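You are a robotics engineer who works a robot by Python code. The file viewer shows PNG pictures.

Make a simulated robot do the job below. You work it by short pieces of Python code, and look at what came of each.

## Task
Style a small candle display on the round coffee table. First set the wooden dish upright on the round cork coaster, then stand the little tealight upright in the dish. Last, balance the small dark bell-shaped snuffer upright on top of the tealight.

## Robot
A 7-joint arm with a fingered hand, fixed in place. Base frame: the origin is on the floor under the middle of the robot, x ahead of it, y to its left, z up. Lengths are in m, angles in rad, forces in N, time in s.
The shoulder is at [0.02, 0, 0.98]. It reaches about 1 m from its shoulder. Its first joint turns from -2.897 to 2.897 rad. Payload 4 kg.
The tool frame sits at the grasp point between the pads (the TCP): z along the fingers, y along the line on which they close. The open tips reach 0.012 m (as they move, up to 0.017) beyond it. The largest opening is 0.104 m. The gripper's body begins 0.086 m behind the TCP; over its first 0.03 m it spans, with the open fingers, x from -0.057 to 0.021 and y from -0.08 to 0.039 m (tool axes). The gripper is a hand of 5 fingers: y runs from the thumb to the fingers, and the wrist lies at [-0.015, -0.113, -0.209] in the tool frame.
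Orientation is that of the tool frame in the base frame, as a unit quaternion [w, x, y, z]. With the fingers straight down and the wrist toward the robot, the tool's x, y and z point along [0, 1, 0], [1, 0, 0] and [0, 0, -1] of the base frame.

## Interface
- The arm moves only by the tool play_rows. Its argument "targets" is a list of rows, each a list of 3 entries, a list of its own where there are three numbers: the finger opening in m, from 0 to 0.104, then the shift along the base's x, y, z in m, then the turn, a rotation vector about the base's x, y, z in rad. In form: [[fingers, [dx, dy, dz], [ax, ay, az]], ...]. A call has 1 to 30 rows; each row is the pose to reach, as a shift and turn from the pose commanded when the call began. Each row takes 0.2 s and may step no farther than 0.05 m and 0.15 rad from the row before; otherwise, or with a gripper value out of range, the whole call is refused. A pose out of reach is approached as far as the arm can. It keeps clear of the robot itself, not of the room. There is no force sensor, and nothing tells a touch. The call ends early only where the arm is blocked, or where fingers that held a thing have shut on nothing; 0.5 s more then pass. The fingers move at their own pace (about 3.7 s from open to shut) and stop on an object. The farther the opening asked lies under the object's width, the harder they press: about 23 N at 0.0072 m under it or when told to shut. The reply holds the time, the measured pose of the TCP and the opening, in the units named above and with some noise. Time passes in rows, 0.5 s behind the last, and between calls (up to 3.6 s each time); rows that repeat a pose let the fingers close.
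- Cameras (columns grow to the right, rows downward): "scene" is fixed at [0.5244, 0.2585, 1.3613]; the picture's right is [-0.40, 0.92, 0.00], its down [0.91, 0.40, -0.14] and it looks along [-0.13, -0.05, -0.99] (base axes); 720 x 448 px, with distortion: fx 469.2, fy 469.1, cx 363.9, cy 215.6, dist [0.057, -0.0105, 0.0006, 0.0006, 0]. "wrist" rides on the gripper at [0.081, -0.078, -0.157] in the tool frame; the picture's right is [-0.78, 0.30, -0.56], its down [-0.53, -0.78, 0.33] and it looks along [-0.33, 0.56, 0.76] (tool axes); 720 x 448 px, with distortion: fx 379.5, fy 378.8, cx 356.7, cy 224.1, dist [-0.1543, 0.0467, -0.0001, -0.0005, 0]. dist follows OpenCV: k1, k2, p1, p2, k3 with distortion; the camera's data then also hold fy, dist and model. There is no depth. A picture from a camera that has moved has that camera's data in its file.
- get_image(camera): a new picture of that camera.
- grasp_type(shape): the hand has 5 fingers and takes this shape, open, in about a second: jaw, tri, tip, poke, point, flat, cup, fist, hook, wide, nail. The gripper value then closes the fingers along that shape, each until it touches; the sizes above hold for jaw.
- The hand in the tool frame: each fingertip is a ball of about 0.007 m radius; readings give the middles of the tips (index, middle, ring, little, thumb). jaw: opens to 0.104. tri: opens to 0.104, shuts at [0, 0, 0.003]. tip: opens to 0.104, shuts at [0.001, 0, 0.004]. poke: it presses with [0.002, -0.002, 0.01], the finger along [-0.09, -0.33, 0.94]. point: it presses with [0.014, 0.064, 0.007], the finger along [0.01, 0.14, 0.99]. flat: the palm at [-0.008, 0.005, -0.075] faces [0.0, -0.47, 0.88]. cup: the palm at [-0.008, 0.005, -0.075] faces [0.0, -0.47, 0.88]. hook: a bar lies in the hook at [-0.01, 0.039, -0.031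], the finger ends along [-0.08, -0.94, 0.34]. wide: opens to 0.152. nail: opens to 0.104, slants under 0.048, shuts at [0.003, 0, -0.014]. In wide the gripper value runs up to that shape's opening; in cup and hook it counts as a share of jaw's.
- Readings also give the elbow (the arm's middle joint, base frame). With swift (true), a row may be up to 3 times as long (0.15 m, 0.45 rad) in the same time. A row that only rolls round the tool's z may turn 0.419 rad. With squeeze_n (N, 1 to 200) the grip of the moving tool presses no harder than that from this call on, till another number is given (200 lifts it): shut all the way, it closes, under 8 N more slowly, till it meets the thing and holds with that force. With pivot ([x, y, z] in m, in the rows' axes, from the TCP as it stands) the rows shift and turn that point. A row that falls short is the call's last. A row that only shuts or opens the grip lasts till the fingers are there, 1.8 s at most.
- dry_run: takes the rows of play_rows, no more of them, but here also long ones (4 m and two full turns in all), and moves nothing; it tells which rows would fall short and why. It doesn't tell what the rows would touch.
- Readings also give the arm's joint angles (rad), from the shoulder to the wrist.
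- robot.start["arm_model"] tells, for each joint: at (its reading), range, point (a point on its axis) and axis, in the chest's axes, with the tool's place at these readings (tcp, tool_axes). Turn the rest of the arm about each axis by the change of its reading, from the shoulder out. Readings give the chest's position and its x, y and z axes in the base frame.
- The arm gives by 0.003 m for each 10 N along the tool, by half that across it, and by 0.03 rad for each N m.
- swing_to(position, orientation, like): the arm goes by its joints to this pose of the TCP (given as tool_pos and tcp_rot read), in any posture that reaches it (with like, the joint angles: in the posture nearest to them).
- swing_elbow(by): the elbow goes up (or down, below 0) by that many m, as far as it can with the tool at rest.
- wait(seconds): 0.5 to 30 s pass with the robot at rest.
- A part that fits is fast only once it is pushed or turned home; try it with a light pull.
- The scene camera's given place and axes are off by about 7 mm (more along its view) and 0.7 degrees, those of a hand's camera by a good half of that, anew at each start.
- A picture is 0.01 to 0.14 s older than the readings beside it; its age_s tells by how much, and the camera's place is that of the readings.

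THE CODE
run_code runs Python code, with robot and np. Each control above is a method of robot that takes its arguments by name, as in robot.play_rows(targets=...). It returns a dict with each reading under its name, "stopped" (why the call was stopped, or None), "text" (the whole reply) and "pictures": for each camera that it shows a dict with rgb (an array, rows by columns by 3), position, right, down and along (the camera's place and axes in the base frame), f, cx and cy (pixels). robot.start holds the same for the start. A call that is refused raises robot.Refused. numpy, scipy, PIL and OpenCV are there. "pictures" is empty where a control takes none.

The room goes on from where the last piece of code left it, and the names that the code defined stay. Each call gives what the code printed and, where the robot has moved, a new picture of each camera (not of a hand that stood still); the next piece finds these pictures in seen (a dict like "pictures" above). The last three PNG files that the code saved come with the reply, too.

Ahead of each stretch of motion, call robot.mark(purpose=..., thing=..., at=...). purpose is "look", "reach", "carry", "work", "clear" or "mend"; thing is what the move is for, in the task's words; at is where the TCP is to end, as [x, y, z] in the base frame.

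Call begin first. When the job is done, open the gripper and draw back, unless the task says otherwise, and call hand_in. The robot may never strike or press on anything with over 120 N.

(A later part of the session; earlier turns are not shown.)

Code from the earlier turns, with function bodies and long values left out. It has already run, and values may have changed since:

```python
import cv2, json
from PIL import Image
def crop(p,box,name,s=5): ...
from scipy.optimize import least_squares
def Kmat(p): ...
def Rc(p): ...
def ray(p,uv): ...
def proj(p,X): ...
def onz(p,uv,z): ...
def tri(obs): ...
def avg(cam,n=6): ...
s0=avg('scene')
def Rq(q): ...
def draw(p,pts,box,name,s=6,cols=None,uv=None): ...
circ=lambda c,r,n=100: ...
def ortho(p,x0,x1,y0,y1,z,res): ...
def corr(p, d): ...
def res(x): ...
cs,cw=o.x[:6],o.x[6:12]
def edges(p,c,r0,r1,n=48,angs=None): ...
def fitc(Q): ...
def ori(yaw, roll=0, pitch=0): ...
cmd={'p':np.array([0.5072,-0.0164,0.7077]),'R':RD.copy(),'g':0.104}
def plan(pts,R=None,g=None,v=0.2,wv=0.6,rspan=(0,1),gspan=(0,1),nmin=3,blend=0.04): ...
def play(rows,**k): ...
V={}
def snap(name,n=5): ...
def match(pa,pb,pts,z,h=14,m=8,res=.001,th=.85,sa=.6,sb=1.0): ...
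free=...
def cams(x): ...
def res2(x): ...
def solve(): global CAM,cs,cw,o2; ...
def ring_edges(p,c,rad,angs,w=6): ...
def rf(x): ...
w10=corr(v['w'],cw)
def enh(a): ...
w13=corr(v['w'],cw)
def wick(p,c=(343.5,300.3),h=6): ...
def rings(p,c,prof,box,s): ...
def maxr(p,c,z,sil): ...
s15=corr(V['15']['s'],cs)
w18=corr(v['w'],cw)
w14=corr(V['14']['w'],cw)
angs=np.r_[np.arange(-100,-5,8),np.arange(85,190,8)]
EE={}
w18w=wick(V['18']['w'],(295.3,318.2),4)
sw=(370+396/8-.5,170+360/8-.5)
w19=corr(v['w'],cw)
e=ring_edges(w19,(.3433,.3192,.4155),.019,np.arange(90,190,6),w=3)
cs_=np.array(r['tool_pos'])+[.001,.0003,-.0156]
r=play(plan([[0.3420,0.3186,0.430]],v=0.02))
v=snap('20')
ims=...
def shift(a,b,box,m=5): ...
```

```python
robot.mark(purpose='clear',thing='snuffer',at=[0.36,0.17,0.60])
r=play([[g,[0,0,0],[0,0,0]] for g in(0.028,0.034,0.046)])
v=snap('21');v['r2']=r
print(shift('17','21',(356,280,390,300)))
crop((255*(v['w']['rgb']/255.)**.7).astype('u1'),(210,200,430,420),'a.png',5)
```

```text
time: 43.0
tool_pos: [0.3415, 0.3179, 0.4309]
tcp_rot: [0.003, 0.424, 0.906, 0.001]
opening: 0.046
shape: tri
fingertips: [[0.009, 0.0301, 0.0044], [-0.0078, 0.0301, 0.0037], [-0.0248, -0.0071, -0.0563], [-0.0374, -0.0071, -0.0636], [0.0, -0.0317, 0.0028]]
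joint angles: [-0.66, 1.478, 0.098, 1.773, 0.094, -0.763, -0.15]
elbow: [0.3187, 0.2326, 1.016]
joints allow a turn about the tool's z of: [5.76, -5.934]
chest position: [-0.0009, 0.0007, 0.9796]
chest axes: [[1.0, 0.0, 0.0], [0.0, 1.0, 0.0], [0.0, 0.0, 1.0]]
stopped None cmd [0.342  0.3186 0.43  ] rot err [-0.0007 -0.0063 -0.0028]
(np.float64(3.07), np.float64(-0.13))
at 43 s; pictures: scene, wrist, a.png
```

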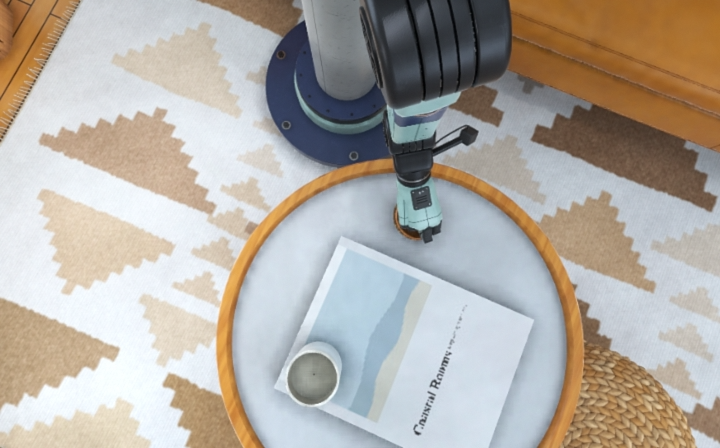

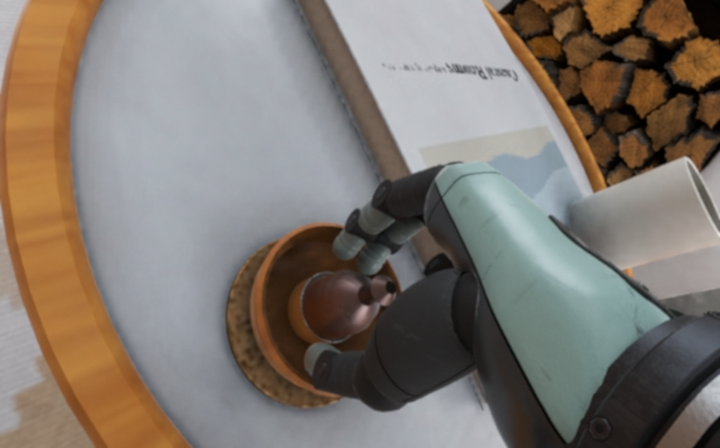

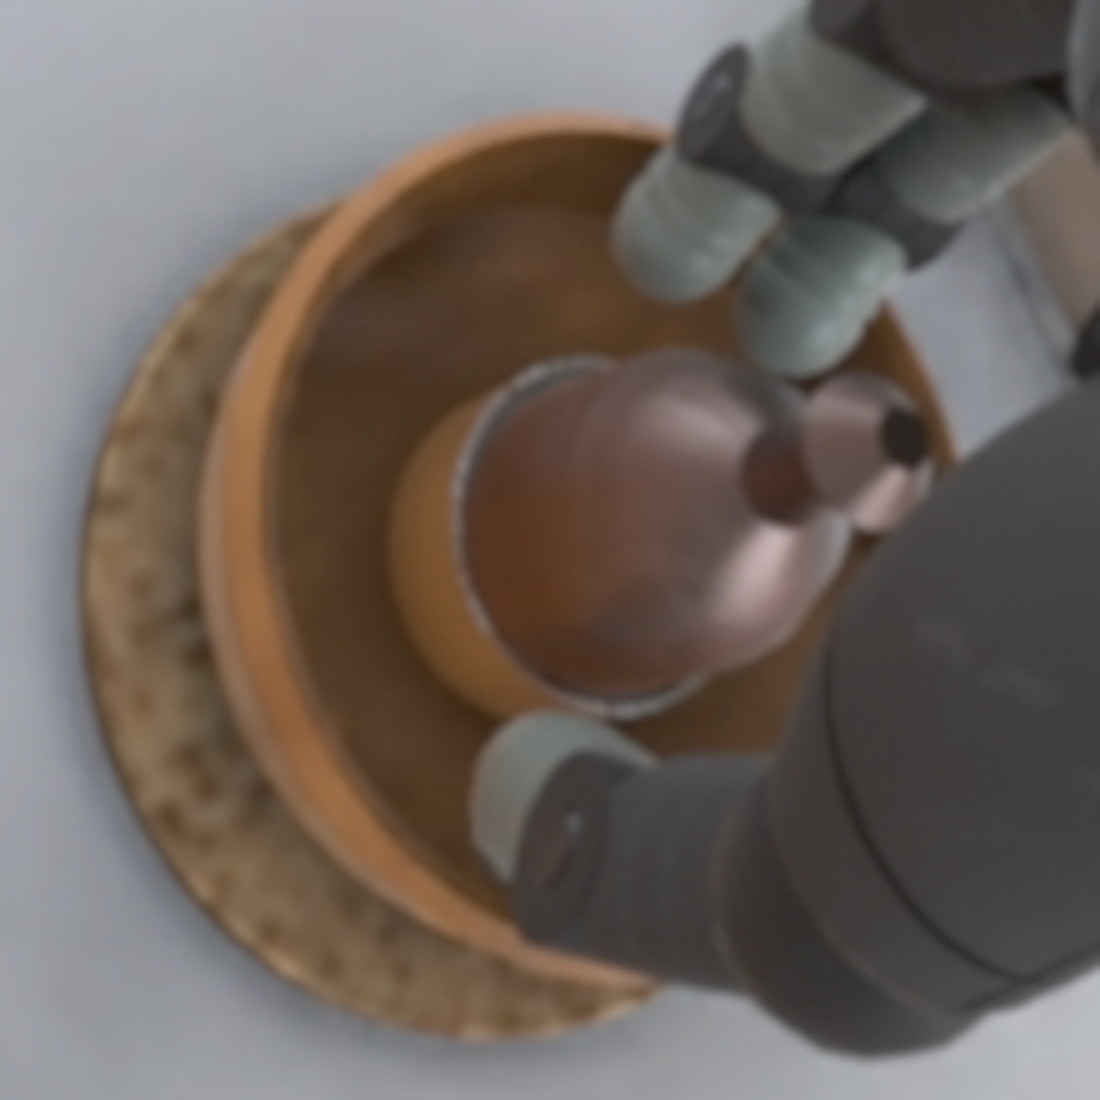

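```python
robot.mark(purpose='clear',thing='snuffer',at=[0.37,0.18,0.59])
p=cmd['p']
rows=plan([[p[0],p[1],0.565],[0.37,0.18,0.59]],g=0.104,gspan=(.05,.7),v=0.15,blend=.05)
d=robot.dry_run(targets=rows);print(d['text'])
assert 'every row is in reach' in d['text']
r=play(rows)
v=snap('22');v['r2']=r
w22=corr(v['w'],cw);s22=corr(v['s'],cs)
u=proj(w22,[.3435,.319,.43])[0].astype(int);print(u)
Image.fromarray(rings(w22,(.3435,.319),[(0,z) for z in np.arange(.416,.47,.01)],(u[0]-75,u[1]-70,u[0]+75,u[1]+85),6)).save('a.png')
crop(v['s'],(370,170,470,260),'b.png',8)
Image.fromarray(np.hstack([s0['rgb'][140:,200:600],v['s']['rgb'][140:,200:600]])).resize((1600,616),Image.BICUBIC).save('c.png')
```

```text
every row is in reach
fingertips at the last pose, as now bent (base frame): [[0.387, 0.206, 0.586], [0.398, 0.193, 0.586], [0.38, 0.156, 0.646], [0.387, 0.147, 0.653], [0.346, 0.16, 0.587]]
time: 46.2
tool_pos: [0.3714, 0.1796, 0.5907]
tcp_rot: [0.003, 0.424, 0.906, 0.001]
opening: 0.0986
shape: tri
fingertips: [[0.0092, 0.058, 0.0026], [-0.0083, 0.0587, 0.0036], [-0.0248, -0.0071, -0.0563], [-0.0358, -0.0084, -0.0618], [-0.0002, -0.06, 0.0013]]
joint angles: [-0.29, 1.026, 0.047, 2.211, -0.29, -0.726, -0.115]
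elbow: [0.33, 0.0939, 1.1775]
joints allow a turn about the tool's z of: [6.109, -5.585]
chest position: [-0.0009, 0.0007, 0.9796]
chest axes: [[1.0, 0.0, 0.0], [0.0, 1.0, 0.0], [0.0, 0.0, 1.0]]
stopped None cmd [0.37 0.18 0.59] rot err [-0.0007 -0.0063 -0.0028]
[150 193]
at 46 s; pictures: scene, wrist, a.png, b.png, c.png
```

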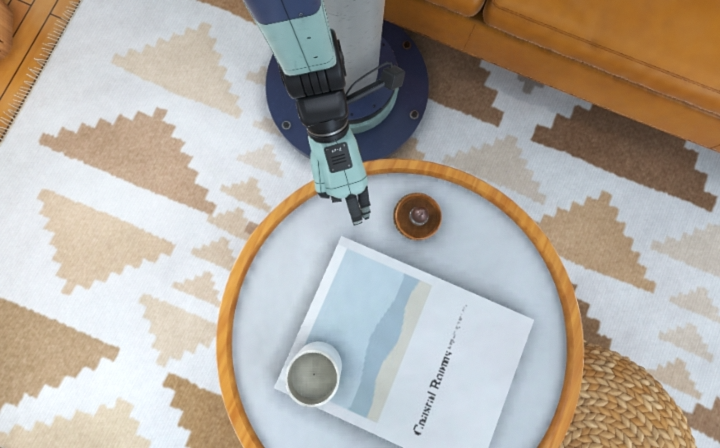

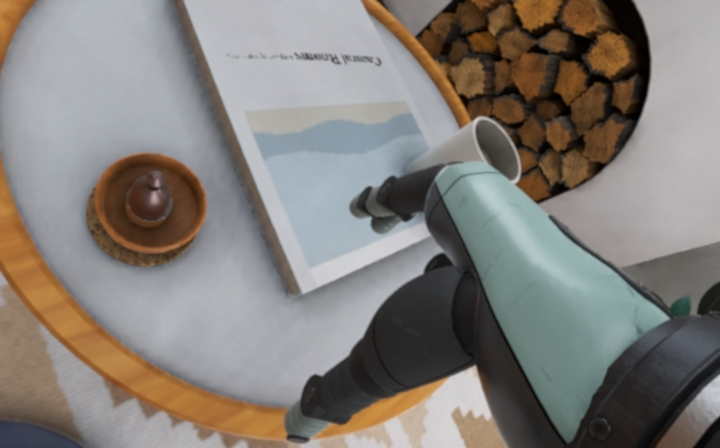

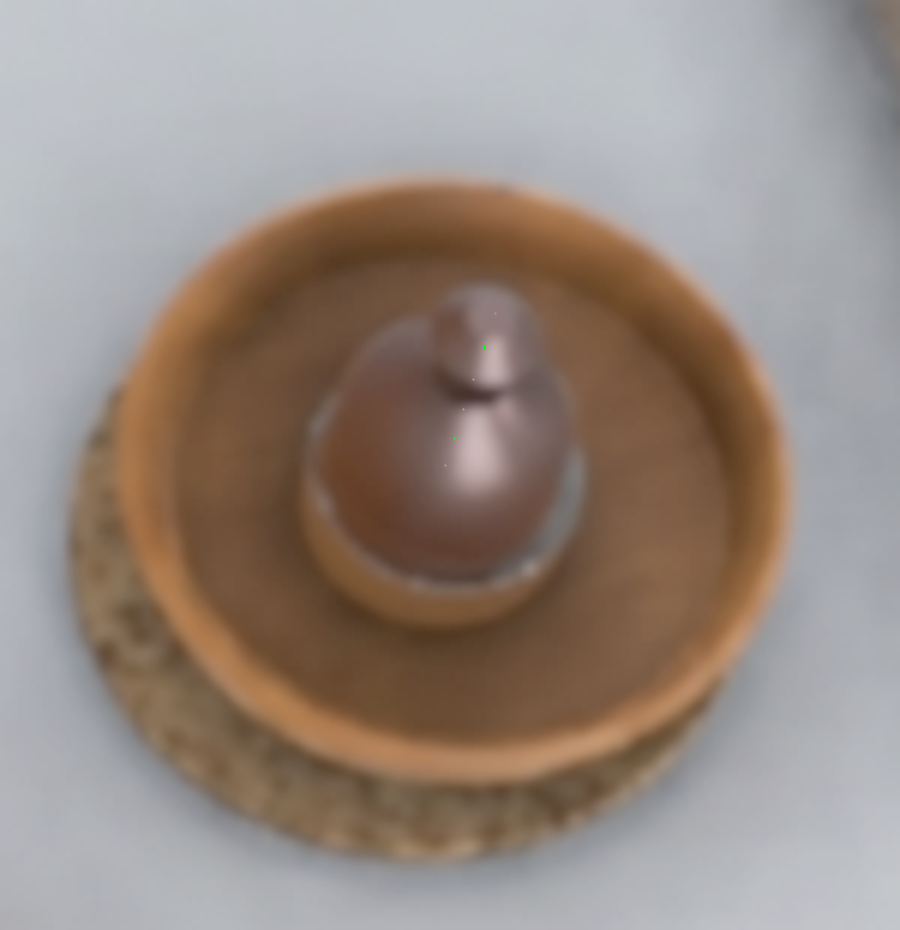

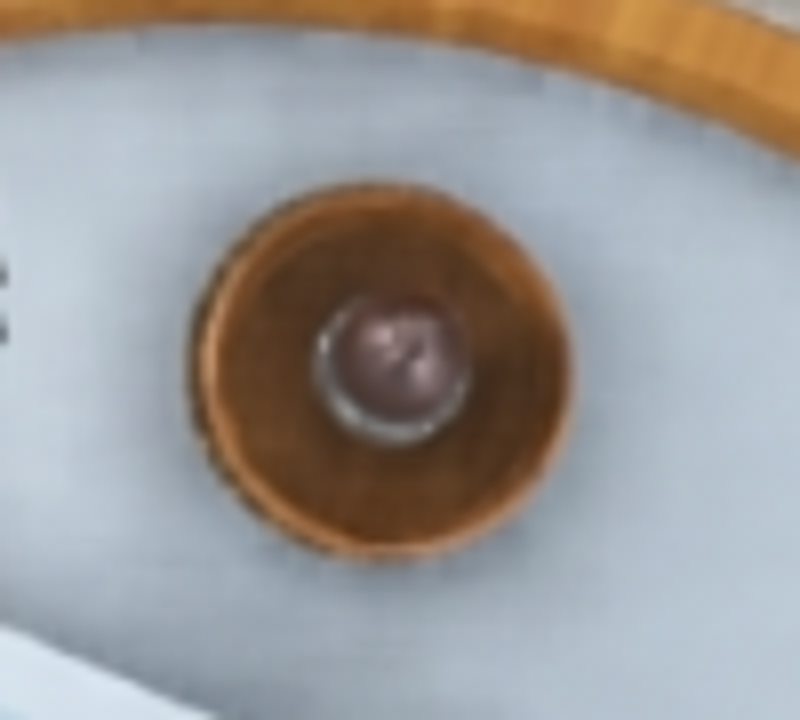

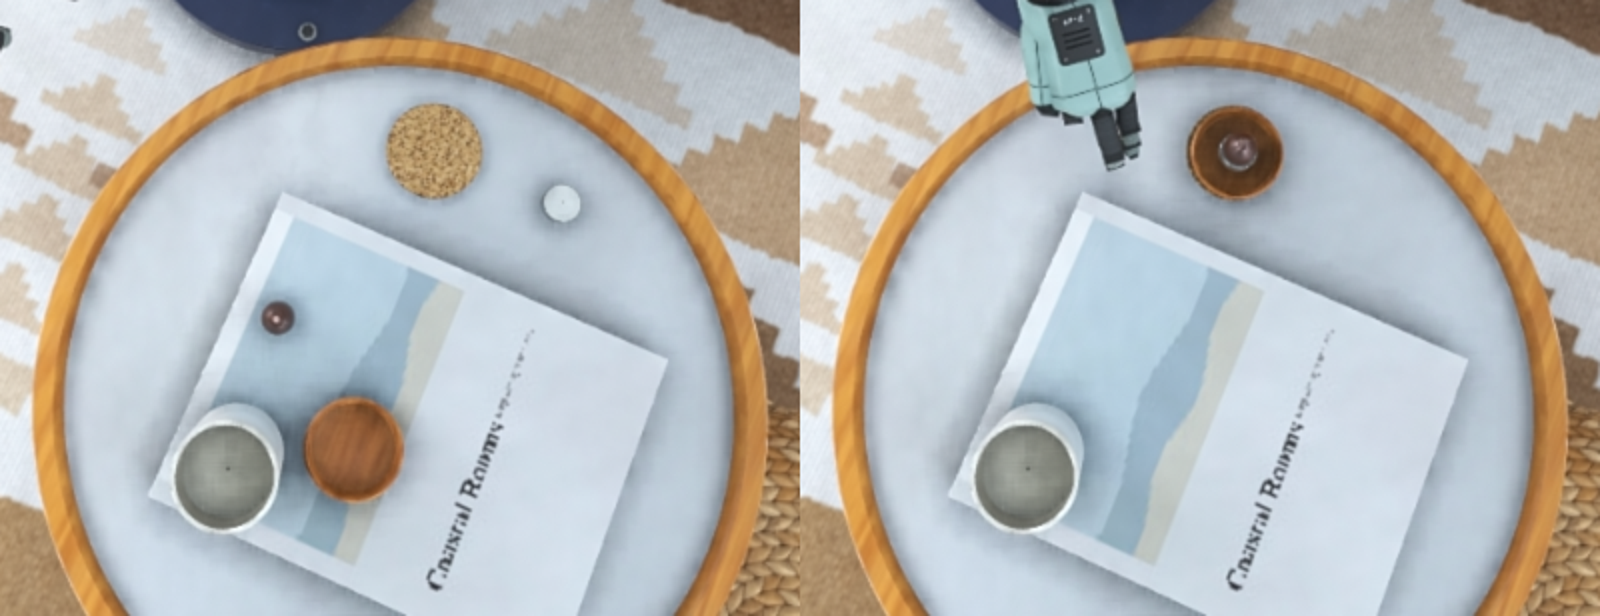

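Request:
hand_in()

```text
Handed in.
```

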